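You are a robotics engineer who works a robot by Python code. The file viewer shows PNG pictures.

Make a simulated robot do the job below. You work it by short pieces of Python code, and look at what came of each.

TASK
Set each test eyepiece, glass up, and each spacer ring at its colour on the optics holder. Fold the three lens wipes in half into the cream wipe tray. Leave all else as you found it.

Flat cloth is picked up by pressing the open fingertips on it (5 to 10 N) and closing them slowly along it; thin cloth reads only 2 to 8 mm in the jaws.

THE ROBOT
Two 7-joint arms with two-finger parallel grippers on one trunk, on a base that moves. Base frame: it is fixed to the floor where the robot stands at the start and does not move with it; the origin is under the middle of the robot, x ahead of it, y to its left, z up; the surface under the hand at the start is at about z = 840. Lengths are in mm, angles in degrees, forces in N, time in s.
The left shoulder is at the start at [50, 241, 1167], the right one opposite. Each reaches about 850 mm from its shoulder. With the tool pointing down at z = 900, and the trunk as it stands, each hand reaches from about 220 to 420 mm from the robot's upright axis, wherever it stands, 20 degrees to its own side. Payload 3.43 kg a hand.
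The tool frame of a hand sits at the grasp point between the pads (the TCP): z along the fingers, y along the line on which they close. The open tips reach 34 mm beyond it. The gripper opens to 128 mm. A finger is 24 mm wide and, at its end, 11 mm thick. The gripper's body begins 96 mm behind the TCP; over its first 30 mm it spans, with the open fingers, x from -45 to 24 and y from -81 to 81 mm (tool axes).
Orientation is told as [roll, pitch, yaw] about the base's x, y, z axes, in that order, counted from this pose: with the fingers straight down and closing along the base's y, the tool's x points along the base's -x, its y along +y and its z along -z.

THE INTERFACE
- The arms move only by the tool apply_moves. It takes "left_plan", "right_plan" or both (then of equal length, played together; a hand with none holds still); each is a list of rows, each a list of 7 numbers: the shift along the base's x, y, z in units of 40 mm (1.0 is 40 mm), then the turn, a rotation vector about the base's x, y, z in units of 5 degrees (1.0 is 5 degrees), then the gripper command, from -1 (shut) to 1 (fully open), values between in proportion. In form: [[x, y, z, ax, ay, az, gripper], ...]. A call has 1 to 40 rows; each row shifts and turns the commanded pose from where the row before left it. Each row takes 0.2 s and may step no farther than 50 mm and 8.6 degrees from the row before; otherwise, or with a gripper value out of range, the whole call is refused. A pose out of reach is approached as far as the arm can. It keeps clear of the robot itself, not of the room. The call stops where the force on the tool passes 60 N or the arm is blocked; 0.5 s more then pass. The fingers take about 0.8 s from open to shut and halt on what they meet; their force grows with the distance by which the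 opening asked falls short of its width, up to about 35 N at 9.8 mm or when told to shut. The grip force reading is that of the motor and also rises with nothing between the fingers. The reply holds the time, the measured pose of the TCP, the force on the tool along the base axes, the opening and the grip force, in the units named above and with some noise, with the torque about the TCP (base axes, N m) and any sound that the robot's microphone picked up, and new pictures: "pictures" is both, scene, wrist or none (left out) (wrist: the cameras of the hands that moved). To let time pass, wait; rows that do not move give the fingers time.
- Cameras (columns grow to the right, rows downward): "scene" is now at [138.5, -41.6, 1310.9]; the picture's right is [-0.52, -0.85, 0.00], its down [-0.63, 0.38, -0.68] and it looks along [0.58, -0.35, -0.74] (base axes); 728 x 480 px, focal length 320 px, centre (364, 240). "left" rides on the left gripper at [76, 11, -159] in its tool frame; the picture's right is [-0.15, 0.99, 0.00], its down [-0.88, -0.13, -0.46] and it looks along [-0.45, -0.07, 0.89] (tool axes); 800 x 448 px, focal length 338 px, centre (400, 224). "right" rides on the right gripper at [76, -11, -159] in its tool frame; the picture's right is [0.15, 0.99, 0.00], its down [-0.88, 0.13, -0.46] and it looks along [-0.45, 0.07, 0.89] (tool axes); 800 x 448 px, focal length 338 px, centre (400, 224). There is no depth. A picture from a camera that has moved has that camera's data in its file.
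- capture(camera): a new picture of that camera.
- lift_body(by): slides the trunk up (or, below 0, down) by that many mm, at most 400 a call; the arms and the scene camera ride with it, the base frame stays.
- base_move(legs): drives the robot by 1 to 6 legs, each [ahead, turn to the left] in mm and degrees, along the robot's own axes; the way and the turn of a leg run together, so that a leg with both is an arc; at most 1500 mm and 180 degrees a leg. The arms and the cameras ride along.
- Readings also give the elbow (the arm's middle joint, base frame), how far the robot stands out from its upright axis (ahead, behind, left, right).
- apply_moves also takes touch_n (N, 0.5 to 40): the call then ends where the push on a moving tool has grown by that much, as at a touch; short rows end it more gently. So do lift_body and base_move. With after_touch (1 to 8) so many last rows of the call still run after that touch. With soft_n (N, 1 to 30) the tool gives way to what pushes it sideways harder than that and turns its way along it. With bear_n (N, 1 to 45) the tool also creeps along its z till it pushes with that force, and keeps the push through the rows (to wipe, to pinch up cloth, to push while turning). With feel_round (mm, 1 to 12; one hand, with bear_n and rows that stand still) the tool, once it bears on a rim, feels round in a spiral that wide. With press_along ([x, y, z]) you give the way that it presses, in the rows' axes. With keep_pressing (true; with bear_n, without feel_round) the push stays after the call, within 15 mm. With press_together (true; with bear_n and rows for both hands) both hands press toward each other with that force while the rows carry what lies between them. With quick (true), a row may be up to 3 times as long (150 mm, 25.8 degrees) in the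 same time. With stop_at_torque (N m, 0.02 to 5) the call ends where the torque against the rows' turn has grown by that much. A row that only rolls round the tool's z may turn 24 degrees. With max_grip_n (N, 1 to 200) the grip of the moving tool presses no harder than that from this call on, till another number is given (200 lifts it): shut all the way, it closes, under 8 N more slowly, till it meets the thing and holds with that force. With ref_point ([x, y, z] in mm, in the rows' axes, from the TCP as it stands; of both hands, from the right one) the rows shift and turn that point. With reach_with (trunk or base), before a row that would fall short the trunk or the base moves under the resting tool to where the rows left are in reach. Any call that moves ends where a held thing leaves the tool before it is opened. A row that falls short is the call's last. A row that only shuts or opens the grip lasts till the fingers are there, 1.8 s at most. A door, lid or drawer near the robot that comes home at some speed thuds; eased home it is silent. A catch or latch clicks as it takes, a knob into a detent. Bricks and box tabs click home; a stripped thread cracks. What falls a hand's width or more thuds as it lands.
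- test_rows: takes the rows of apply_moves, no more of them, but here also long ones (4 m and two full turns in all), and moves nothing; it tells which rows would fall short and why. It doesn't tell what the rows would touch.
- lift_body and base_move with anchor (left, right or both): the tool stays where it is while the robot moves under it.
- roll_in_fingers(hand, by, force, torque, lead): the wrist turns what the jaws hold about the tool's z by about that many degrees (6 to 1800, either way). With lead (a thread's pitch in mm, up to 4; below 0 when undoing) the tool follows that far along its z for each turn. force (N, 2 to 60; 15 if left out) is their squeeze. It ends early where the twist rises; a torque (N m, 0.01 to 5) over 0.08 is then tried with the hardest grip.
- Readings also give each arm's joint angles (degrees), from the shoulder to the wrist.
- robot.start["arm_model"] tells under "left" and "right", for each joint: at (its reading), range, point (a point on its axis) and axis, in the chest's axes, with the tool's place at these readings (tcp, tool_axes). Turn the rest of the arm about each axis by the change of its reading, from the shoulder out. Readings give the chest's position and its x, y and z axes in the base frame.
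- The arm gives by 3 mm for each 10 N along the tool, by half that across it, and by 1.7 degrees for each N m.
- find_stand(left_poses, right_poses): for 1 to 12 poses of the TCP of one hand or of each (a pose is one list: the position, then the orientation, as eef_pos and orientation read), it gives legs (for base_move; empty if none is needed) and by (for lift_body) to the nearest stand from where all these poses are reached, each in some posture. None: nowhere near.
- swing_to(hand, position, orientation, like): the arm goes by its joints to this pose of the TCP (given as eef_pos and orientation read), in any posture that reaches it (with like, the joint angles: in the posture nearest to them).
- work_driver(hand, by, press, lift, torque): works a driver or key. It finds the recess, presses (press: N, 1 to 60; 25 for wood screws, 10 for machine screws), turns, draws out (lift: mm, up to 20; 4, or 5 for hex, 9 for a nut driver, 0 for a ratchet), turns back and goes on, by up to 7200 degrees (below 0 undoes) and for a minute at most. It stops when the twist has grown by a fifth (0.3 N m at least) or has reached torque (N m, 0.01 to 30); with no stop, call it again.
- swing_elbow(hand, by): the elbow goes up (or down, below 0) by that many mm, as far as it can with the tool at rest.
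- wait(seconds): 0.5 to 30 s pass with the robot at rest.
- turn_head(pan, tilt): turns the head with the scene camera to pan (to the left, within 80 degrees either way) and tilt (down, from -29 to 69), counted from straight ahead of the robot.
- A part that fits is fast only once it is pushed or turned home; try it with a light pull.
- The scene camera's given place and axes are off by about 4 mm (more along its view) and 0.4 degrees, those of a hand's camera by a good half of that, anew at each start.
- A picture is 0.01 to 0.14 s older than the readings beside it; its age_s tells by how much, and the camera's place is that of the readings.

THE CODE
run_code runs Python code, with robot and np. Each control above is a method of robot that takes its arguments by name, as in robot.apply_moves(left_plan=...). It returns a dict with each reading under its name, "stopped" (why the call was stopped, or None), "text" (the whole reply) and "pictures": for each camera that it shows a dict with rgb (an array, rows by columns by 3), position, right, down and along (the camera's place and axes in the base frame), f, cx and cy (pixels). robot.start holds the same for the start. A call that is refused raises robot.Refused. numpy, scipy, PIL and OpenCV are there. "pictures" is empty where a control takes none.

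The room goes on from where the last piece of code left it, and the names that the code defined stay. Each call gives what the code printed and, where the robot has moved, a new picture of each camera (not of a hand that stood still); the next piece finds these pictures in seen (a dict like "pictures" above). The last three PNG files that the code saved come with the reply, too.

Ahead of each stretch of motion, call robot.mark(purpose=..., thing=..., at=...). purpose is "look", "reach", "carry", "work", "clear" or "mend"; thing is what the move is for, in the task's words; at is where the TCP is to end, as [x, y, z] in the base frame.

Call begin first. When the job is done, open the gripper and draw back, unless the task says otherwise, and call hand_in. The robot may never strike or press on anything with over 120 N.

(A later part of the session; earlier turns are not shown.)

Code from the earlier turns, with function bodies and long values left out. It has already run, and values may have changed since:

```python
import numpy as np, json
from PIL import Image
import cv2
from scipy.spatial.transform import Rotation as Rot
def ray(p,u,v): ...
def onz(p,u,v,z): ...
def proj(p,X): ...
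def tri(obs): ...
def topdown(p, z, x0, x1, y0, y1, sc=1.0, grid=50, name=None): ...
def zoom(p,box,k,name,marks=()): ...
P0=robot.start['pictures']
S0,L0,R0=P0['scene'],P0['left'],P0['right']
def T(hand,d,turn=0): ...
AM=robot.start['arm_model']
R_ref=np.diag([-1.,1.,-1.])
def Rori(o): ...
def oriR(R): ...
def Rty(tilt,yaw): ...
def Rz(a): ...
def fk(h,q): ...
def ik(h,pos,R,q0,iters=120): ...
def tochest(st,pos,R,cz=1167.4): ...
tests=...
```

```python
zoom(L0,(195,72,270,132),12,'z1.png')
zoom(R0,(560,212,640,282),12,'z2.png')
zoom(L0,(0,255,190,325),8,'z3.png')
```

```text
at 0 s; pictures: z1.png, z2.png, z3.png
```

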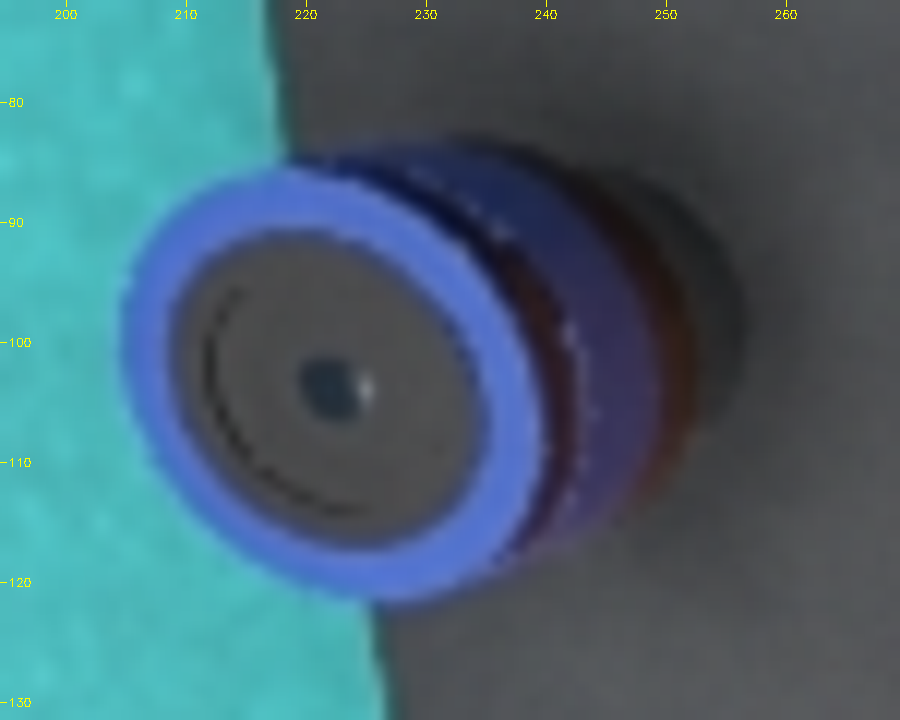

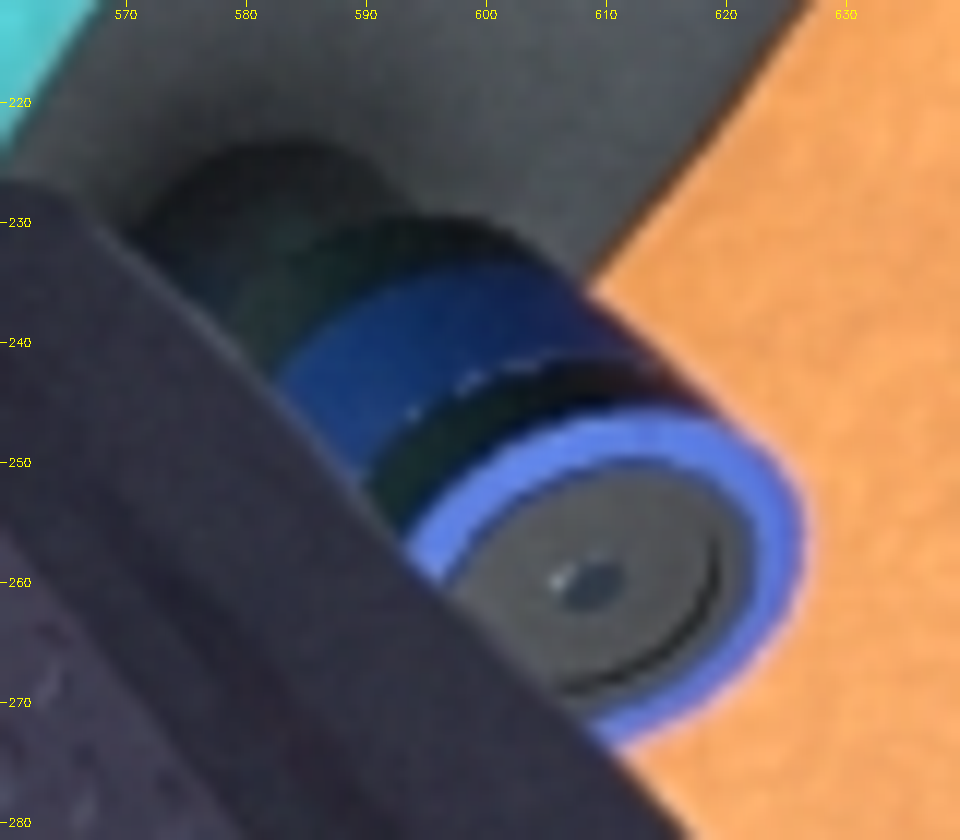

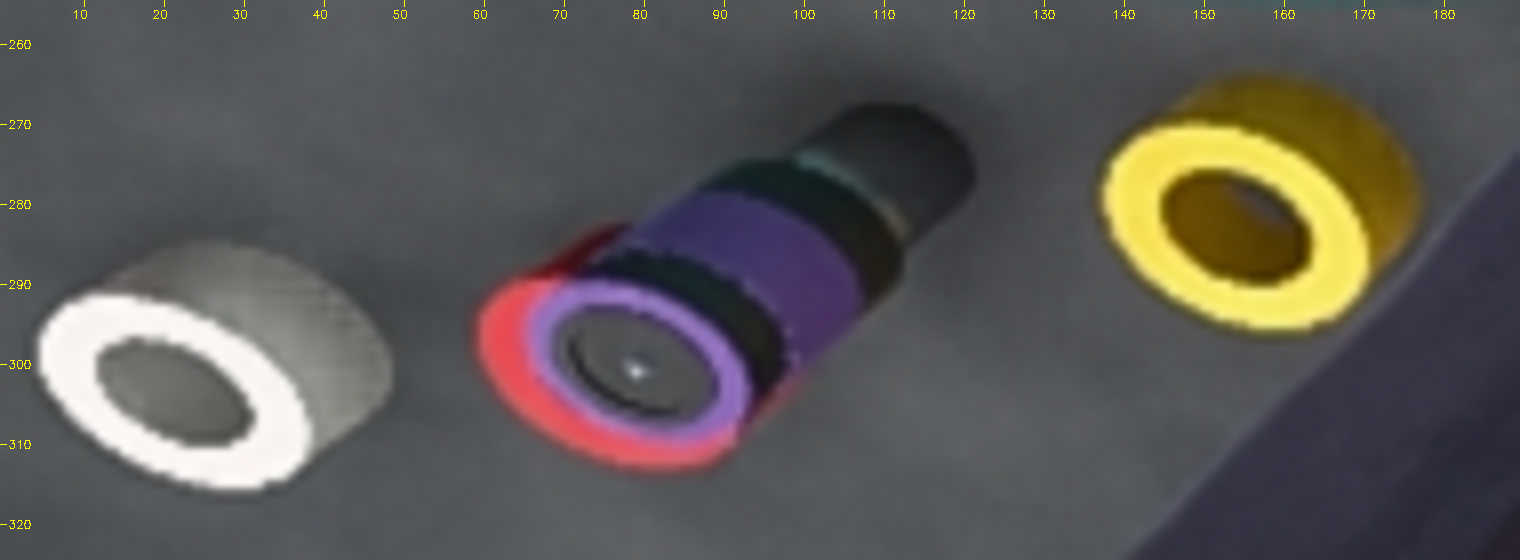

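```python
X,e=tri([(L0,222.2,103.8),(R0,608.7,260.3)]);print(X,e)
print(tri([(L0,268.5,38),(R0,640,195)]),tri([(L0,214,40),(R0,589,181)]))
def circ(c,r,z,n=72):
    a=np.linspace(0,2*np.pi,n);return np.stack([c[0]+r*np.cos(a),c[1]+r*np.sin(a),np.full(n,z)],1)
def overlay(p,box,k,name,curves):
    im=Image.fromarray(p['rgb']).crop(box); im=np.array(im.resize((im.width*k,im.height*k),Image.BICUBIC))
    for C in curves:
        uv=(proj(p,C)-np.array(box[:2])+.5)*k
        cv2.polylines(im,[np.round(uv*16).astype(np.int32)],False,(0,255,255),1,cv2.LINE_AA,4)
    if name: Image.fromarray(im).save(name)
    return im
def epm(c,top=902,tb=841): return [circ(c,16,top),circ(c,16,tb+22),circ(c,11,tb)]
overlay(L0,(195,72,270,132),10,'z1.png',epm(X,X[2]))
overlay(R0,(560,212,640,282),10,'z2.png',epm(X,X[2]))
pu=onz(L0,79.3,300.3,X[2]);ye=onz(L0,154,282.8,860);wh=onz(L0,21.8,303.5,860);print(pu,ye,wh)
overlay(L0,(0,255,190,325),8,'z3.png',epm(pu,X[2])+[circ(c,r,z) for c in (ye,wh) for r,z in((21,860),(11.5,860),(21,841))])
```

```text
[ 382.13636665 -193.22926209  897.23903748] [array([ 0. , -0.4]), array([-0.2,  0.3])]
(array([ 332.14245204, -151.15782654,  843.26356894]), [array([ 0. , -0.6]), array([-0.4,  0.4])]) (array([ 325.86263358, -206.85468336,  841.16500077]), [array([-0. , -0.4]), array([-0.2,  0.3])])
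[ 578.89934185 -458.94762399  897.23903748] [ 590.00135749 -391.10904482  860.        ] [ 596.70567194 -590.50150946  860.        ]
at 0 s; pictures: z1.png, z2.png, z3.png
```

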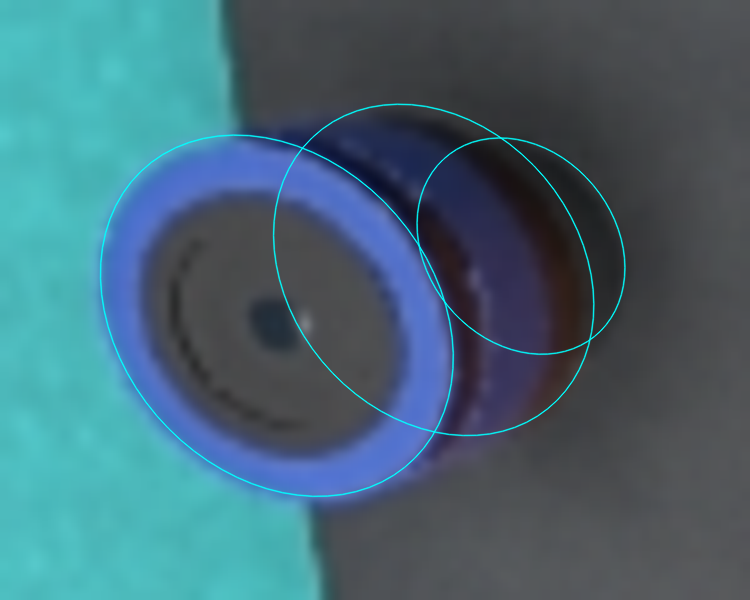

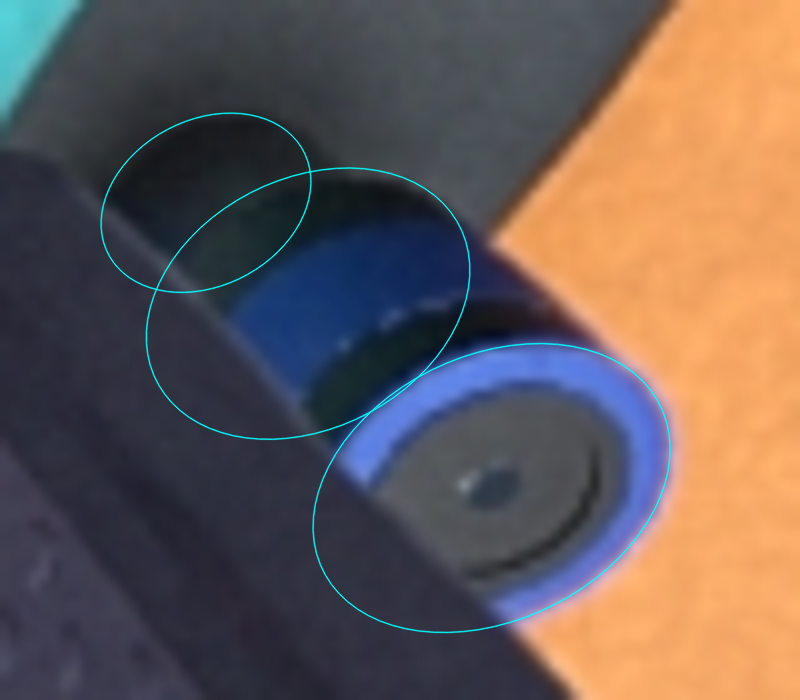

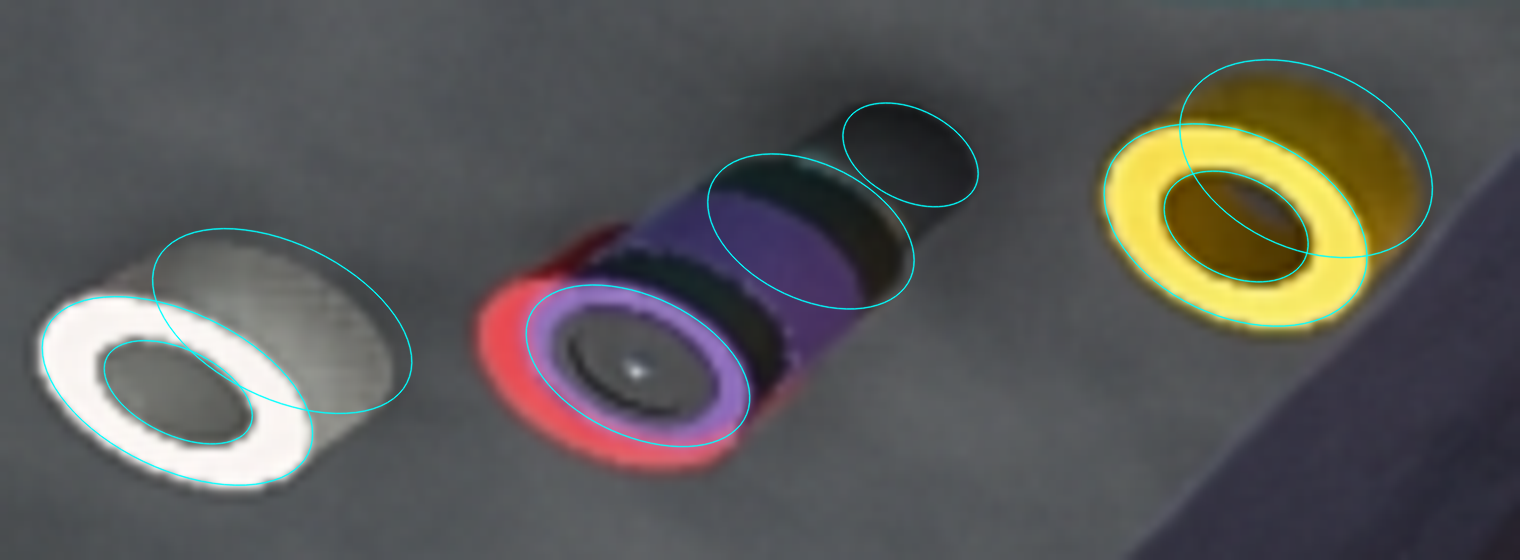

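```python
from scipy.spatial.transform import Slerp
ST=dict(robot.start); GR={'left':128.,'right':128.}; LOG=[]
def upd(r,show=True):
    for k,v in r.items():
        if k not in('pictures','text'): ST[k]=v
    for c,p in r.get('pictures',{}).items():
        p=dict(p);p['cam']=c
        if c in GR: p['tcp']=np.array(ST[c+'_eef_pos']);p['R']=Rori(ST[c+'_orientation'])
        LOG.append(p)
    return r
def pose(h): return np.array(ST[h+'_eef_pos'],float),Rori(ST[h+'_orientation'])
def rep(h,r=None):
    print(h,'pos',ST[h+'_eef_pos'],'ori',ST[h+'_orientation'],'F',ST[h+'_force'],'gap',ST[h+'_finger_gap'],'gf',ST[h+'_gripper_force'],'q',ST[h+'_joint angles'],'chest z',ST['chest position'][2],'t',ST['time'],'stopped',ST['stopped'])
def snap(c):
    p=dict(robot.capture(camera=c)['pictures'][c]);p['cam']=c
    if c in GR: p['tcp'],p['R']=pose(c)
    LOG.append(p);return p
def dense(h,wps,rnd=30,start=None):
    p0,R0_=pose(h) if start is None else start[:2]
    P=[p0];Rs=[R0_];G=[GR[h] if start is None else start[2]]
    for w in wps:
        P.append(np.array(w[0],float));Rs.append(Rs[-1] if len(w)<2 or w[1] is None else w[1]);G.append(G[-1] if len(w)<3 or w[2] is None else w[2])
    n=len(P);L=[max(np.linalg.norm(P[i+1]-P[i]),np.degrees(Rot.from_matrix(Rs[i+1]@Rs[i].T).magnitude())*5.5,1e-3) for i in range(n-1)]
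    S=np.r_[0,np.cumsum(L)];P=np.array(P)
    s=np.linspace(0,S[-1],600)
    lin=lambda t:np.stack([np.interp(t,S,P[:,k]) for k in range(3)],-1)
    X=lin(s)
    for i in range(1,n-1):
        r=min(rnd,L[i-1]/2,L[i]/2);m=np.abs(s-S[i])<r
        if m.any():
            t=((s[m]-S[i]+r)/(2*r))[:,None];X[m]=(1-t)**2*lin(S[i]-r)+2*t*(1-t)*P[i]+t**2*lin(S[i]+r)
    return s,X,Slerp(S,Rot.from_matrix(Rs)),np.interp(s,S,G)
def prof(N):
    w=np.ones(N)
    if N>=3: w[0]=.6;w[-1]=.45
    if N>=6: w[0]=.45;w[1]=.85;w[-2]=.7;w[-1]=.35
    return np.r_[0,np.cumsum(w)]/w.sum()
def nrows(Ltot,v):
    N=1
    while np.diff(prof(N)).max()*Ltot>v:N+=1
    return N
def mkrows(D,N):
    s,X,sl,G=D;t=np.clip(prof(N)*s[-1],0,s[-1]*(1-1e-12))
    P=np.stack([np.interp(t,s,X[:,k]) for k in range(3)],1);Rr=sl(t);g=np.interp(t,s,G)
    return [[*map(float,(P[i+1]-P[i])/40),*map(float,np.degrees((Rr[i+1]*Rr[i].inv()).as_rotvec())/5),float(np.clip(g[i+1]/64-1,-1,1))] for i in range(N)]
def plan(v=42,rnd=30,**W):
    D={h:dense(h,w,rnd) for h,w in W.items()};N=max(nrows(d[0][-1],v) for d in D.values())
    return {h+'_plan':mkrows(d,N) for h,d in D.items()}
def still(h,n,g=None): return [[0,0,0,0,0,0,(GR[h] if g is None else g)/64-1]]*n
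def run(pl,check=True,**kw):
    if check:
        t=robot.test_rows(**pl)['text']
        if 'fall short' in t: print('TEST:',t); raise RuntimeError('reach')
    r=upd(robot.apply_moves(**pl,**kw))
    for k,rows in pl.items(): GR[k[:-5]]=(rows[-1][6]+1)*64; rep(k[:-5])
    ex=[l for l in r['text'].split('\n') if not l.startswith(('left_','right_','time','trunk','robot x','stands','chest','head'))]
    if ex: print(ex)
    return r
def go(h,wps,v=42,rnd=30,**kw): return run(plan(v=v,rnd=rnd,**{h:wps}),**kw)
for c,p in P0.items():
    p['cam']=c
    if c in GR:p['tcp'],p['R']=pose(c)
    LOG.append(p)
robot.mark(purpose='reach',thing='blue test eyepiece',at=[382,-193,901])
go('left',[([384,-185,985],Rty(0,-20),70),([382,-193,950],None,64)])
A1=snap('left')
```

```text
TEST: left hand would fall short: row 5, 6, 7 (row 5: the arm would meet the robot's body; short by 14.0 mm and 2.0 degrees; no clear posture reaches the last pose from here; it does with the tool turned by [-14.0, 5.0, 0.0] degrees about the base axes; with reach_with the robot looks for a place from which the rows are in reach)
Traceback (most recent call last):
  File "code8", line 65, in <module>
    go('left',[([384,-185,985],Rty(0,-20),70),([382,-193,950],None,64)])
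    ~~^^^^^^^^^^^^^^^^^^^^^^^^^^^^^^^^^^^^^^^^^^^^^^^^^^^^^^^^^^^^^^^^^^
  File "code8", line 59, in go
    def go(h,wps,v=42,rnd=30,**kw): return run(plan(v=v,rnd=rnd,**{h:wps}),**kw)
                                           ~~~^^^^^^^^^^^^^^^^^^^^^^^^^^^^^^^^^^
  File "code8", line 53, in run
    if 'fall short' in t: print('TEST:',t); raise RuntimeError('reach')
                                            ^^^^^^^^^^^^^^^^^^^^^^^^^^^
RuntimeError: reach
at 0 s; pictures: scene
```

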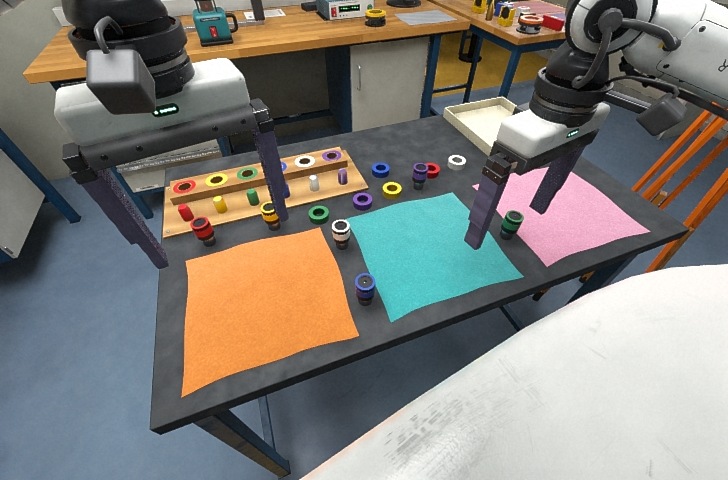

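```python
def longrows(h,poses):
    p,R=pose(h);rows=[]
    for P,Rn in poses:
        rows.append([*map(float,(np.array(P)-p)/40),*map(float,np.degrees(Rot.from_matrix(Rn@R.T).as_rotvec())/5),1.0]);p,R=np.array(P,float),Rn
    return rows
def cur_st(): 
    a=np.array(ST['chest axes']);return (ST['chest position'][0],ST['chest position'][1],np.degrees(np.arctan2(a[0][1],a[0][0])))
def asif(st,P,R):
    c=cur_st();M=Rz(c[2]-st[2]);return M@(np.array(P,float)-[st[0],st[1],0])+[c[0],c[1],0],M@R
def dry(h,st,poses,n=150):
    t=robot.test_rows(**{h+'_plan':longrows(h,[asif(st,*p) for p in poses])})['text']
    return 'ok' if 'every row' in t else t[t.find('(row'):][:n]
for y in (0,-20,-45,-70): print(y,dry('left',(0,0,0),[([382,-193,950],Rty(0,y)),([382,-193,901],Rty(0,y))]))
tests=[('ep red',[650,0,900],0,-10),('hole red',[810,4,960],0,-10),('hole pur',[756,-324,960],0,-10),('ep blue',[383,-192,900],0,-30),('ep white',[512,-218,900],0,-30),('ep pur',[579,-459,900],0,-30),('ep green',[368,-513,900],0,-60),('ring white',[598,-595,878],20,-55),('ring red',[605,-520,878],20,-50),('peg red',[745,17,885],20,-10),('peg pur',[685,-322,885],20,-10)]
for st in [(85,-220,-30),(80,-250,-45),(60,-350,-40),(55,-400,-35)]:
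    print(st)
    for nm,p,t,y in tests: print('  ',nm,dry('left',st,[(p,Rty(t,y))],90))
```

```text
0 (row 1: the arm would meet the robot's body; short by 32.0 mm and 0.0 degrees; no clear posture reaches the last pose from here; it does with the tool
-20 (row 1: the arm would meet the robot's body; short by 32.0 mm and 3.0 degrees; no clear posture reaches the last pose from here; it does with the tool
-45 (row 1: the arm would meet the robot's body; short by 32.0 mm and 7.0 degrees; no clear posture reaches the last pose from here; it does with the tool
-70 (row 1: the arm would meet the robot's body; short by 32.0 mm and 11.0 degrees; no clear posture reaches the last pose from here; it does with the too
(85, -220, -30)
   ep red ok
   hole red ok
   hole pur ok
   ep blue (row 1: joint 4 at its end (1 is at the shoulder); short by 25.0 mm and 0.0 degrees; the l
   ep white ok
   ep pur ok
   ep green ok
   ring white ok
   ring red ok
   peg red ok
   peg pur ok
(80, -250, -45)
   ep red ok
   hole red ok
   hole pur ok
   ep blue (row 1: joint 4 at its end (1 is at the shoulder); short by 141.0 mm and 5.0 degrees; the 
   ep white ok
   ep pur ok
   ep green ok
   ring white ok
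   ring red ok
   peg red ok
   peg pur ok
(60, -350, -40)
   ep red ok
   hole red ok
   hole pur ok
   ep blue (row 1: joint 4 at its end (1 is at the shoulder); short by 201.0 mm and 4.0 degrees; the 
   ep white ok
   ep pur ok
   ep green ok
   ring white ok
   ring red ok
   peg red ok
   peg pur ok
(55, -400, -35)
   ep red ok
   hole red (row 1: the arm is stretched; short by 14.0 mm and 0.0 degrees; no clear posture reaches t
   hole pur ok
   ep blue (row 1: joint 4 at its end (1 is at the shoulder); short by 212.0 mm and 2.0 degrees; the 
   ep white ok
   ep pur ok
   ep green ok
   ring white ok
   ring red ok
   peg red ok
   peg pur ok
at 0 s; pictures: scene
```

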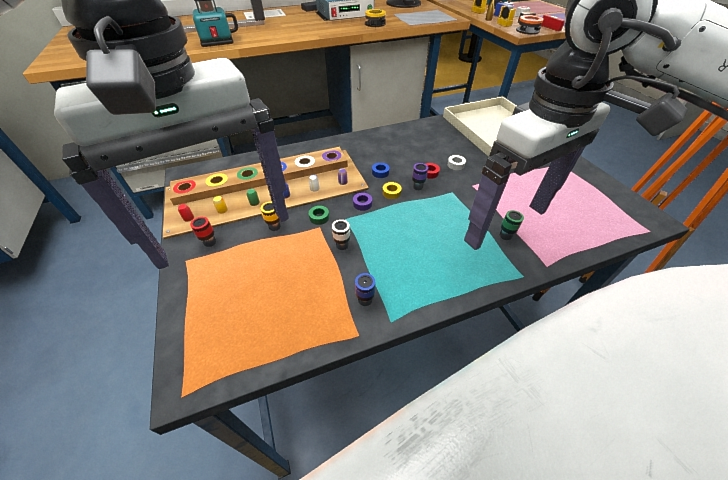

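```python
tests=[('hole red',[810,4,960],0,-10),('hole pur',[756,-324,960],0,-10),('ep blue',[382,-193,900],0,-30),('ep blue up',[382,-193,975],0,-30),('ep pur',[579,-459,900],0,-30),('ep green',[366,-513,900],0,-50),('ring white',[599,-595,878],25,-55),('ring red',[605,-520,878],25,-50)]
for y in (-130,-150,-170,-190):
    x=365+(y-143)*0.1763-215/0.985
    for hd in (-25,-30,-35,-40):
        print(round(x),y,hd,[(nm,d[8:55]) for nm,p,t,yw in tests for d in [dry('left',(x,y,hd),[(p,Rty(t,yw))],90)] if d!='ok'])
```

```text
99 -130 -25 [('hole pur', 'the arm is stretched; short by 49.0 mm and 2.0 '), ('ep pur', "the arm would meet the robot's body; short by 3"), ('ep green', "the arm would meet the robot's body; short by 9"), ('ring white', "the arm would meet the robot's body; short by 1")]
99 -130 -30 [('hole pur', 'the arm is stretched; short by 17.0 mm and 1.0 '), ('ep green', "the arm would meet the robot's body; short by 5"), ('ring white', "the arm would meet the robot's body; short by 7")]
99 -130 -35 [('ep green', "the arm would meet the robot's body; short by 7"), ('ring white', "the arm would meet the robot's body; short by 2")]
99 -130 -40 []
95 -150 -25 [('hole pur', 'the arm is stretched; short by 36.0 mm and 2.0 '), ('ep pur', "the arm would meet the robot's body; short by 1"), ('ep green', "the arm would meet the robot's body; short by 6"), ('ring white', "the arm would meet the robot's body; short by 9")]
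95 -150 -30 [('ep green', "the arm would meet the robot's body; short by 2"), ('ring white', "the arm would meet the robot's body; short by 4")]
95 -150 -35 []
95 -150 -40 [('ep blue', 'joint 4 at its end (1 is at the shoulder); shor'), ('ep blue up', 'joint 4 at its end (1 is at the shoulder); shor')]
92 -170 -25 [('hole pur', 'joint 4 at its end (1 is at the shoulder); shor'), ('ep green', "the arm would meet the robot's body; short by 4"), ('ring white', "the arm would meet the robot's body; short by 6")]
92 -170 -30 [('ring white', "the arm would meet the robot's body; short by 5")]
92 -170 -35 []
92 -170 -40 [('ep blue', 'joint 4 at its end (1 is at the shoulder); shor'), ('ep blue up', 'joint 4 at its end (1 is at the shoulder); shor')]
88 -190 -25 [('hole pur', 'the arm is stretched; short by 10.0 mm and 0.0 '), ('ep green', "the arm would meet the robot's body; short by 1"), ('ring white', "the arm would meet the robot's body; short by 2")]
88 -190 -30 []
88 -190 -35 [('ep blue', 'joint 4 at its end (1 is at the shoulder); shor'), ('ep blue up', 'joint 4 at its end (1 is at the shoulder); shor')]
88 -190 -40 [('ep blue', 'joint 4 at its end (1 is at the shoulder); shor'), ('ep blue up', 'joint 4 at its end (1 is at the shoulder); shor')]
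at 0 s; pictures: scene
```

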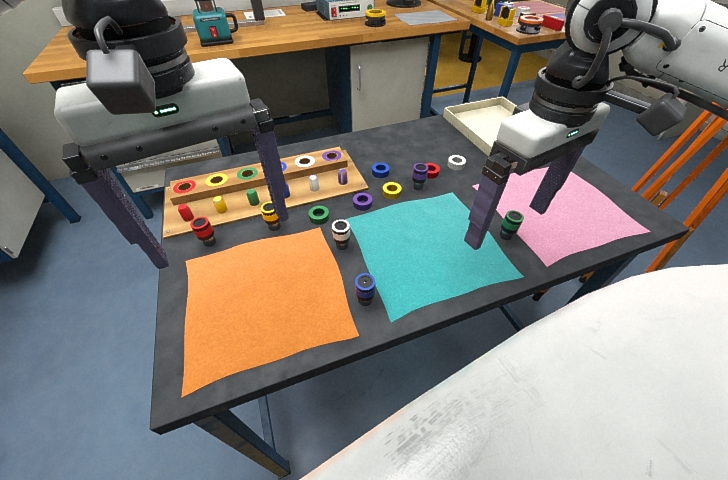

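```python
robot.mark(purpose='look',thing='free floor right of the robot',at=ST['right_eef_pos'])
r=upd(robot.turn_head(pan=-80,tilt=35)); S1=r['pictures']['scene']; print({k:v for k,v in S1.items() if k!='rgb'})
```

```text
{'position': array([  85.4,  -87.7, 1329.2]), 'right': array([-0.9848, -0.1735,  0.    ]), 'down': array([-0.0995,  0.5649, -0.8191]), 'along': array([ 0.1421, -0.8067, -0.5736]), 'f': 319.6, 'cx': 364.0, 'cy': 240.0, 'age_s': 0.026}
at 2 s; pictures: scene
```

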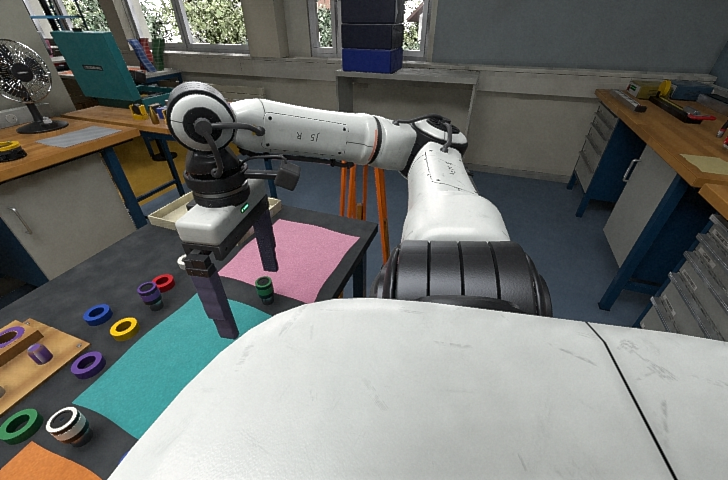

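```python
robot.mark(purpose='reach',thing='test eyepieces and optics holder',at=[433,-445,1069])
upd(robot.turn_head(pan=8,tilt=47))
r=upd(robot.base_move(legs=[[0,-60.6],[189,0],[0,25.6]])); print(r['text'])
S2=snap('scene');L2=snap('left');R2=snap('right')
```

```text
time: 9.2
left_eef_pos: [431.5, -445.1, 1069.6]
left_orientation: [0.0, 0.0, -35.1]
left_force: [0.0, 1.3, 1.1]
left_ft_torque: [-0.08, -0.11, -0.03]
left_finger_gap: 128.0
left_gripper_force: 0.1
left_joint angles: [103.3, 4.6, -81.7, 79.0, 101.5, -101.4, 76.6]
left_elbow: [522.0, -165.0, 1242.0]
right_eef_pos: [119.9, -671.7, 1004.2]
right_orientation: [-0.1, 0.0, -35.1]
right_force: [-0.3, 2.3, 2.8]
right_ft_torque: [-0.36, 0.02, -0.12]
right_finger_gap: 128.0
right_gripper_force: 0.1
right_joint angles: [-5.7, 87.7, 22.3, 125.2, -82.2, 104.9, -144.4]
right_elbow: [-169.0, -654.0, 1161.0]
trunk travel left (down, up): [-339.0, 62.0]
robot x, y, heading: [94.2, -162.7, -35.0]
stands out: [480.0, 280.0, 310.0, 610.0]
chest position: [92.5, -164.4, 1167.4]
chest axes: [[0.8178, -0.5756, 0.0001], [0.5756, 0.8178, 0.0003], [-0.0003, -0.0002, 1.0]]
head pan, tilt: [8.0, 47.0]
at 9 s; pictures: scene, right, left
```

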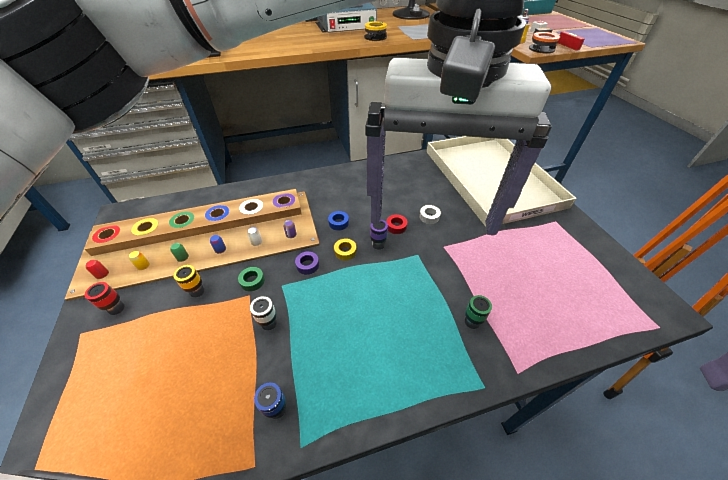

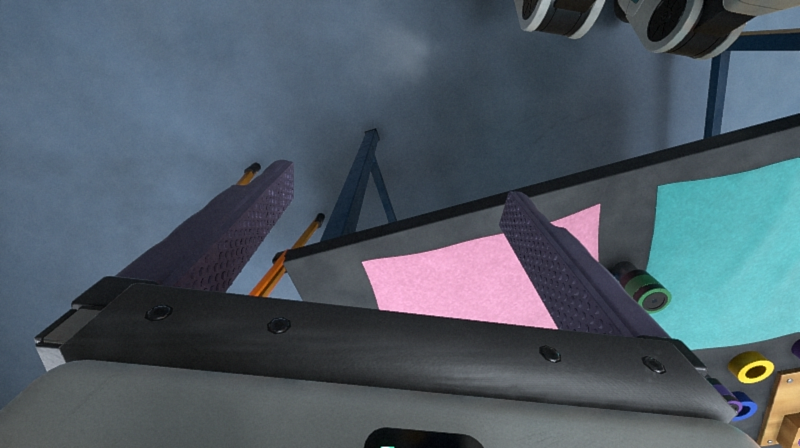

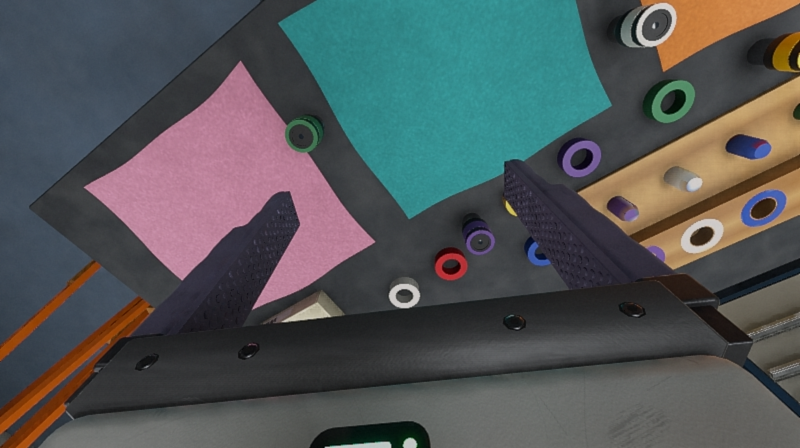

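```python
from scipy.ndimage import map_coordinates, gaussian_filter
from scipy.optimize import least_squares
def samp(p,X):
    if 'f32' not in p: p['f32']=gaussian_filter(p['rgb'].astype(np.float32),(0.5,0.5,0))
    uv=proj(p,X); return np.stack([map_coordinates(p['f32'][...,k],[uv[...,1],uv[...,0]],order=1,mode='nearest') for k in range(3)],-1)
def fitc(p,c,radii,search=5,win=1.8,fixr=False):
    """fit concentric circles on plane z=c[2]; returns centre, radii, rms, inlier share"""
    c=np.array(c,float);a=np.linspace(0,2*np.pi,64,endpoint=False);U=np.stack([np.cos(a),np.sin(a),0*a],1)
    if search:
        g=np.arange(-search,search+.01,0.75);O=np.stack([*np.meshgrid(g,g,indexing='ij'),np.zeros((len(g),len(g)))],-1).reshape(-1,3);sc=0
        for r in radii:
            d=samp(p,c+O[:,None]+U*(r+1.2))-samp(p,c+O[:,None]+U*(r-1.2));sc=sc+np.sqrt(np.linalg.norm(d,axis=-1)).mean(1)
        c=c+O[np.argmax(sc)]
    radii=list(radii)
    for it in range(2):
        pts=[]
        for k,r in enumerate(radii):
            t=r+np.arange(-win,win+.01,0.1)
            X=c+U[:,None]*t[None,:,None]
            d=np.linalg.norm(samp(p,X+U[:,None]*.6)-samp(p,X-U[:,None]*.6),axis=-1)
            j=d.argmax(1);m=d.max(1);ok=(j>0)&(j<len(t)-1)&(m>0.3*np.percentile(m,75))
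            for i in np.where(ok)[0]:
                w=np.clip(d[i]-0.7*m[i],0,None);pts.append((k,*(c+U[i]*(w@t/w.sum()))[:2]))
        pts=np.array(pts)
        if len(pts)<10: return c,radii,9,0
        kk=pts[:,0].astype(int);r0=np.array(radii)
        f=lambda x:np.r_[np.hypot(pts[:,1]-x[0],pts[:,2]-x[1])-x[2:][kk],(x[2:]-r0)*(10 if fixr else .3)]
        s=least_squares(f,np.r_[c[:2],radii],loss='cauchy',f_scale=0.3);c[:2]=s.x[:2];radii=list(s.x[2:]);res=s.fun[:len(pts)]
    inl=np.abs(res)<0.6
    return c,np.round(radii,2),round(float(np.sqrt(np.mean(res[inl]**2))),2),round(inl.sum()/64/len(radii),2)
COL=['red','yellow','green','blue','white','purple']
F={}
for k,v in dict(red=(102,289),yellow=(185,271),white=(261,306),blue=(268,396),green=(480,304),purple=(379,228)).items(): F['e_'+k]=onz(S2,*v,897)
for k,v in dict(red=(397,220),yellow=(345,245),white=(430,210),blue=(338,217),green=(250,274),purple=(306,259)).items(): F['r_'+k]=onz(S2,*v,857)
print(tri([(S0,304.2,160.6),(S2,251,206),(L2,702,235)]),tri([(S0,312.5,177),(S2,253,230),(L2,694,185)]))
for k,v in F.items():print(k,np.round(v,1))
zoom(S2,(55,180,335,320),5,'z1.png');zoom(L2,(560,0,800,280),4,'z2.png');zoom(S2,(415,125,590,235),7,'z3.png')
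```

```text
(array([ 775.27990185, -262.08066224,  873.13622826]), [array([0.8, 1. ]), array([0.1, 0.8]), array([3.8, 2.4])]) (array([ 694.90143862, -247.70978899,  881.83477924]), [array([0.9, 0.7]), array([-0.4,  0.6]), array([2.7, 1.9])])
e_red [657.9  -8.4 897. ]
e_yellow [ 636.3 -127.1  897. ]
e_white [ 515.4 -220.   897. ]
e_blue [ 387.1 -194.8  897. ]
e_green [ 369.5 -511.9  897. ]
e_purple [ 579.  -455.6  897. ]
r_red [ 617.1 -520.6  857. ]
r_yellow [ 602.9 -396.   857. ]
r_white [ 611.5 -599.1  857. ]
r_blue [ 680.9 -416.   857. ]
r_green [ 616.9 -217.5  857. ]
r_purple [ 604.2 -317.5  857. ]
at 9 s; pictures: z1.png, z2.png, z3.png
```

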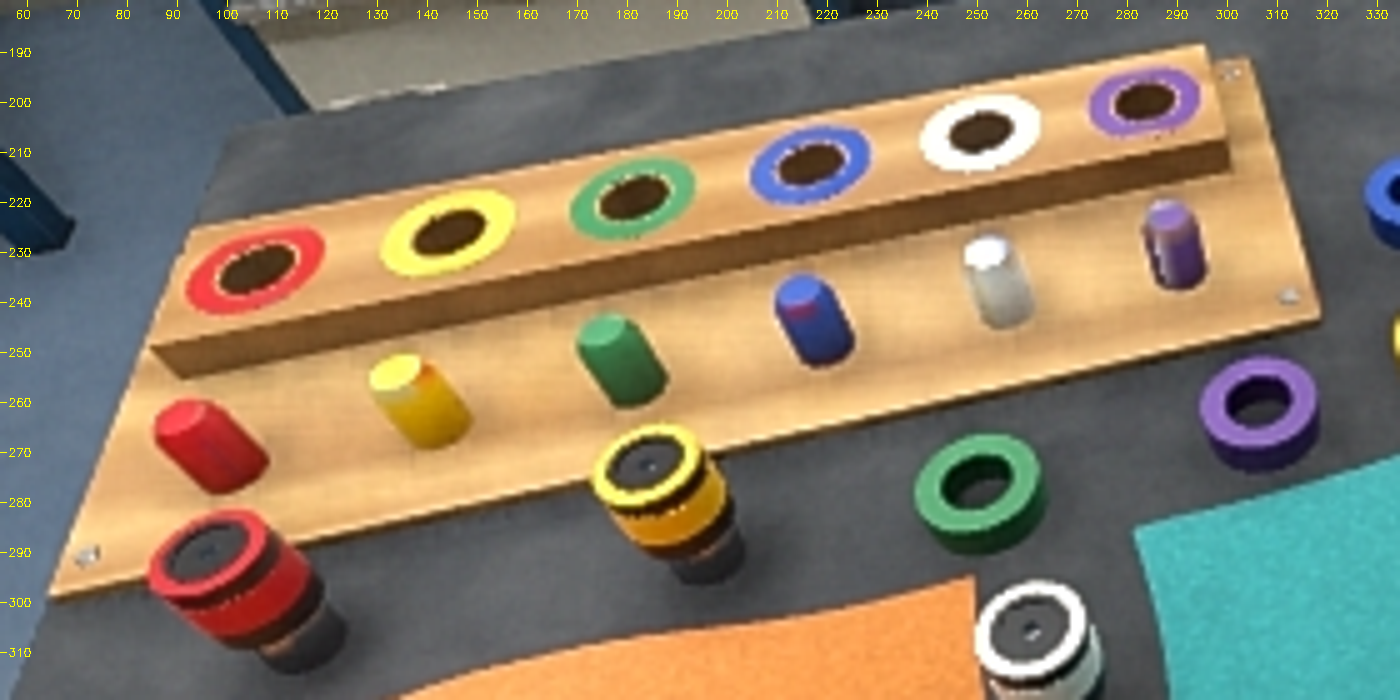

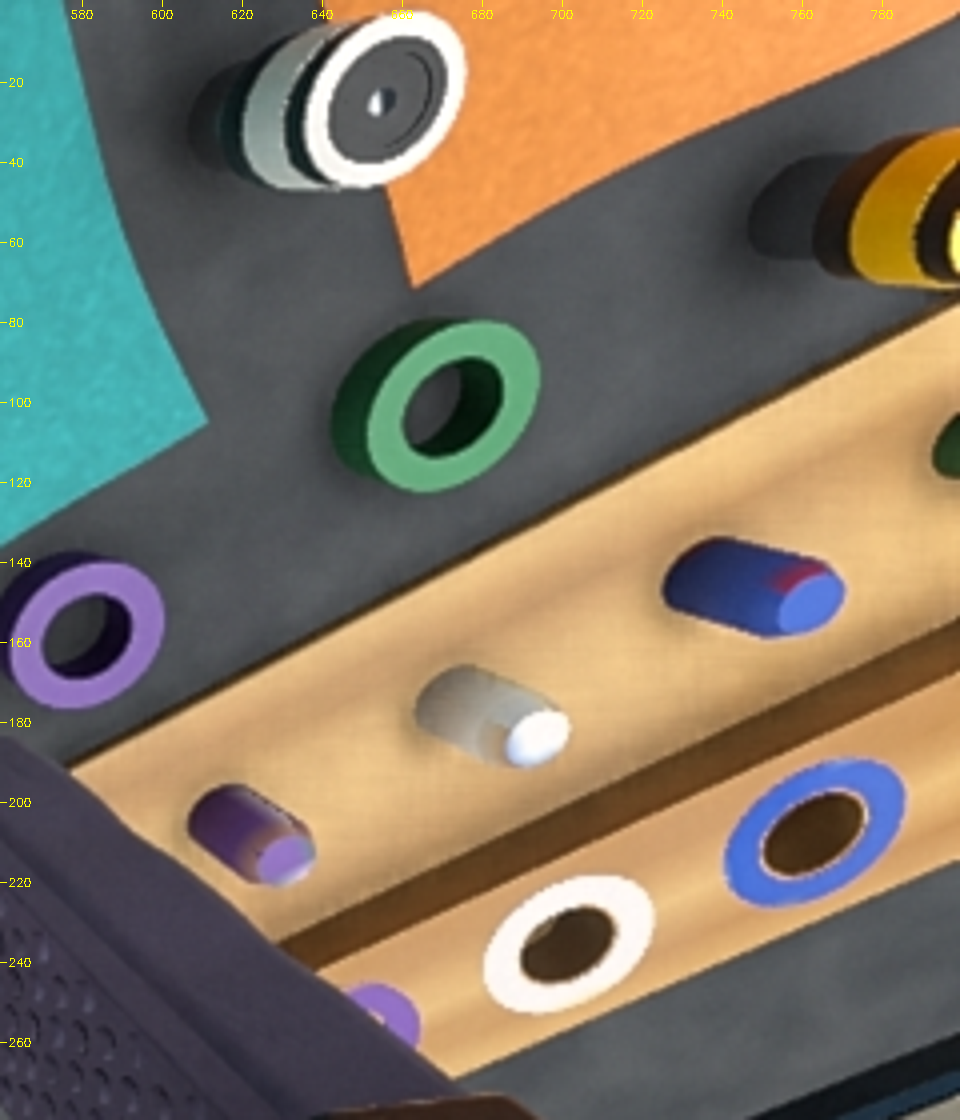

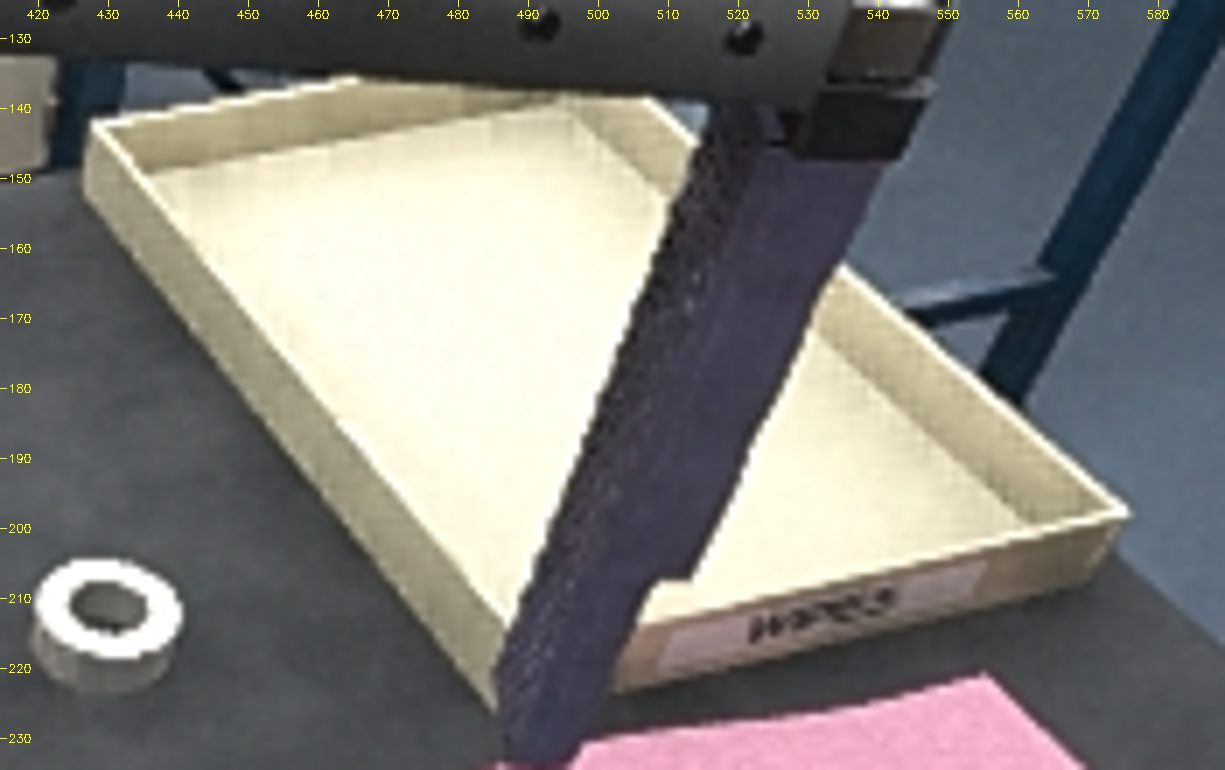

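```python
hp=dict(red=(106,233.5),yellow=(144.3,226),green=(181.3,219),blue=(216.7,212.5),white=(250.7,206),purple=(283.5,200))
pp=dict(red=(91,263.5),yellow=(133.5,254),green=(175,246),blue=(214.3,238),white=(251.8,230.2),purple=(287.5,222.7))
for k in COL: F['h_'+k]=onz(S2,*hp[k],873);F['p_'+k]=onz(S2,*pp[k],880)
RAD={'e':[16.1,11.6],'r':[21.3,11.7],'h':[25,12.6],'p':[7]}
CAL={c:np.zeros(6) for c in('scene','left','right')}
def cor(p,x=None):
    x=CAL[p['cam']] if x is None else x
    B=np.stack([p['right'],p['down'],p['along']],1); U_,_,V_=np.linalg.svd(B);B=U_@V_
    Bn=B@Rot.from_rotvec(np.radians(x[3:6])).as_matrix()
    if 'f32' not in p: p['f32']=gaussian_filter(p['rgb'].astype(np.float32),(0.5,0.5,0))
    q=dict(p);q.update(position=np.array(p['position'])+B@x[:3],right=Bn[:,0],down=Bn[:,1],along=Bn[:,2],cx=p['cx']-.5,cy=p['cy']-.5);return q
OBS=[]
def observe(p,names=None,search=6,minshare=.6,verbose=True,add=True,w=1):
    q=cor(p);H,W=p['rgb'].shape[:2];out={}
    for n in (names or list(F)):
        uv=proj(q,F[n])
        if (F[n]-q['position'])@q['along']<50 or not(8<uv[0]<W-8 and 8<uv[1]<H-8): continue
        c,rr,rms,sh=fitc(q,F[n],RAD[n[0]],search=search if n[0]!='p' else min(search,3))
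        ok=sh>=minshare and np.abs(np.array(rr)-RAD[n[0]]).max()<1.2
        if verbose and (ok or names): print('  ',n,np.round(c,1),np.round((c-F[n])[:2],1),rr,rms,sh,'' if ok else 'REJ')
        if ok:
            out[n]=c
            if add: OBS.append((p,n,proj(q,c),w))
    return out
for nm,p in dict(S0=S0,S2=S2,L0=L0,L2=L2,R0=R0,R2=R2).items():
    print(nm);observe(p,[n for n in F if n[0]!='p'] if nm[0]=='S' else None,search=9,verbose=nm[0]!='S')
print(len(OBS))
```

```text
S0
S2
L0
   e_yellow [ 629.6 -125.8  897. ] [-6.7  1.3] [16.41 11.8 ] 0.25 0.78 
   e_blue [ 383.2 -193.5  897. ] [-3.9  1.4] [16.   11.97] 0.19 1.0 
   e_purple [ 579.4 -459.   897. ] [ 0.4 -3.4] [16.25 11.91] 0.21 0.82 
   r_yellow [ 593.2 -393.8  857. ] [-9.7  2.2] [21.37 12.3 ] 0.21 1.0 
   r_white [ 599.9 -595.8  857. ] [-11.6   3.3] [21.57 12.29] 0.26 0.97 
   r_green [ 607.  -216.6  857. ] [-9.9  0.9] [21.22 12.29] 0.21 0.86 
L2
   e_white [ 511.7 -220.5  897. ] [-3.7 -0.5] [16.15 11.85] 0.2 1.0 
   e_green [ 363.3 -512.6  897. ] [-6.2 -0.7] [15.92 11.91] 0.18 0.99 
   e_purple [ 579.5 -458.9  897. ] [ 0.4 -3.3] [16.12 11.93] 0.19 0.99 
   r_red [ 606.8 -517.6  857. ] [-10.2   3. ] [21.36 12.26] 0.15 1.0 
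   r_white [ 599.8 -595.9  857. ] [-11.7   3.2] [21.46 12.09] 0.21 1.0 
   r_green [ 606.6 -217.7  857. ] [-10.2  -0.1] [21.1  12.39] 0.12 1.0 
   r_purple [ 595.5 -318.1  857. ] [-8.7 -0.6] [21.11 12.33] 0.12 1.0 
   p_blue [ 704.3 -181.   880. ] [-5.9 -1.3] [7.94] 0.14 0.88 
   h_white [ 770.9 -264.9  873. ] [-7.4 -3.1] [23.81 13.28] 0.2 0.99 
   p_white [ 692.1 -247.5  880. ] [-6.7 -0.9] [7.86] 0.17 1.0 
   p_purple [ 679.9 -314.7  880. ] [-7.7 -1.4] [8.13] 0.18 0.89 
R0
   e_blue [ 382.8 -192.   897. ] [-4.2  2.8] [16.01 12.17] 0.25 0.66 
R2
   e_green [ 364.1 -510.3  897. ] [-5.5  1.6] [15.98 11.96] 0.23 0.66 
   r_yellow [ 592.9 -390.4  857. ] [-10.    5.6] [21.33 12.13] 0.22 0.98 
   r_blue [ 672.4 -411.2  857. ] [-8.5  4.8] [21.41 12.16] 0.23 0.6 
49
at 9 s; pictures: none, as the robot has not moved
```

```python
RAD={'e':[16.1,11.9],'r':[21.3,12.25],'h':[23.9,13.2],'p':[8]}
ZC={'e':897.,'r':857.,'h':873.,'p':880.}
def BA(verbose=True):
    names=sorted({o[1] for o in OBS});cams=list(CAL);cls=list(ZC)
    pics={id(o[0]):o[0] for o in OBS}
    def unpack(x):
        C={c:x[6*i:6*i+6] for i,c in enumerate(cams)};Z={c:x[18+i] for i,c in enumerate(cls)}
        P={n:np.r_[x[22+2*i:24+2*i],Z[n[0]]] for i,n in enumerate(names)};return C,Z,P
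    def f(x):
        C,Z,P=unpack(x);Q={i:cor(p,C[p['cam']]) for i,p in pics.items()}
        r=[(proj(Q[id(p)],P[n])-uv)/(0.35 if p['cam']=='scene' else 0.5)*w for p,n,uv,w in OBS]
        r+=[C['scene']/[3,3,5,.4,.4,.4],C['left']/[2,2,3,.25,.25,.25],C['right']/[2,2,3,.25,.25,.25]]
        r+=[(P[n][:2]-F[n][:2])/50 for n in names]+[np.array([(Z[c]-ZC[c])/20 for c in cls])]
        r+=[np.atleast_1d(g(C,Z,P)) for g in EXTRA]
        return np.concatenate(r)
    x0=np.r_[np.concatenate([CAL[c] for c in cams]),[ZC[c] for c in cls],np.concatenate([F[n][:2] for n in names])]
    s=least_squares(f,x0,loss='soft_l1');C,Z,P=unpack(s.x)
    CAL.update({c:C[c].copy() for c in C});ZC.update(Z);F.update(P)
    for n in F:F[n][2]=ZC[n[0]]
    if verbose:
        print({c:np.round(v,2).tolist() for c,v in CAL.items()},{c:round(v,1) for c,v in ZC.items()},'rms',np.sqrt(np.mean(s.fun[:2*len(OBS)]**2)).round(2))
EXTRA=[]
BA()
OBS.clear()
for nm,p in dict(S0=S0,S2=S2,L0=L0,L2=L2,R0=R0,R2=R2).items(): observe(p,search=5,verbose=False)
BA()
for n in F: print(n,np.round(F[n],1),[o[0]['cam'][0] for o in OBS if o[1]==n])
```

```text
{'scene': [1.09, 0.69, -2.65, -0.37, -0.09, 0.02], 'left': [0.95, -0.37, -0.64, 0.12, 0.11, -0.14], 'right': [0.66, -0.15, 0.04, 0.06, -0.1, 0.14]} {'e': np.float64(897.1), 'r': np.float64(856.6), 'h': np.float64(868.8), 'p': np.float64(878.2)} rms 0.12
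{'scene': [1.27, 0.88, -2.58, -0.39, -0.12, 0.05], 'left': [1.14, -0.24, -0.48, 0.19, 0.11, -0.15], 'right': [0.85, -0.14, 0.08, 0.08, -0.1, 0.11]} {'e': np.float64(897.0), 'r': np.float64(856.4), 'h': np.float64(868.6), 'p': np.float64(880.4)} rms 0.37
e_red [654.3   1.6 897. ] ['s', 's']
e_yellow [ 628.2 -123.2  897. ] ['s', 'l']
e_white [ 511.1 -217.9  897. ] ['s', 's', 'l']
e_blue [ 382.5 -192.1  897. ] ['s', 's', 'l', 'r']
e_green [ 363.5 -510.5  897. ] ['s', 'l', 'r']
e_purple [ 579.2 -456.2  897. ] ['s', 's', 'l', 'l']
r_red [ 607.  -514.8  856.4] ['s', 's', 'l']
r_yellow [ 592.9 -391.4  856.4] ['s', 's', 'l', 'r']
r_white [ 600.  -592.9  856.4] ['s', 's', 'l', 'l']
r_blue [ 671.7 -412.5  856.4] ['s', 's', 'r']
r_green [ 606.2 -214.4  856.4] ['s', 's', 'l', 'l']
r_purple [ 595.3 -315.1  856.4] ['s', 's', 'l']
h_red [823.3   7.5 868.6] ['s', 's']
p_red [739.4  22.7 880.4] ['s']
h_yellow [811.8 -59.4 868.6] ['s', 's']
p_yellow [728.7 -44.1 880.4] ['s', 's', 'l']
h_green [ 798.8 -126.3  868.6] ['s', 's']
p_green [ 715.6 -111.2  880.4] ['s', 's']
h_blue [ 786.9 -193.2  868.6] ['s', 'l']
p_blue [ 703.2 -178.   880.4] ['s', 'l']
h_white [ 774.9 -260.1  868.6] ['s', 's', 'l']
p_white [ 691.2 -244.4  880.4] ['s', 's', 'l']
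h_purple [ 762.3 -326.8  868.6] ['s', 's']
p_purple [ 679.1 -311.9  880.4] ['s', 's', 'l']
at 9 s; pictures: none, as the robot has not moved
```

```python
e=F['e_green']
robot.mark(purpose='reach',thing='green test eyepiece',at=[e[0],e[1],902])
go('left',[([e[0],e[1],970],Rty(0,-40),60),([e[0],e[1],902],None,56)],rnd=35)
A=snap('left');observe(A,search=4)
def intool(p,X): return p['R'].T@(np.array(X)-p['tcp'])
print(np.round(intool(A,F['e_green']),1))
```

```text
left pos [363.8, -509.8, 902.0] ori [-0.2, 0.2, -39.9] F [0.3, 2.2, 0.2] gap 55.2 gf 0.0 q [89.0, -10.4, -93.8, 69.9, 90.5, -86.1, 75.5] chest z 1164.2 t 11.2 stopped None
["left joints allow a turn about the tool's z of: [240.0, -90.0]"]
   e_green [ 363.5 -510.9  897. ] [-0.1 -0.4] [15.93 12.04] 0.16 0.95 
   r_yellow [ 592.8 -391.8  856.4] [-0.1 -0.4] [21.14 12.42] 0.09 1.0 
   r_blue [ 671.4 -413.   856.4] [-0.2 -0.5] [21.09 12.36] 0.12 1.0 
[-0.3 -0.7  5. ]
at 11 s; pictures: scene, left
```

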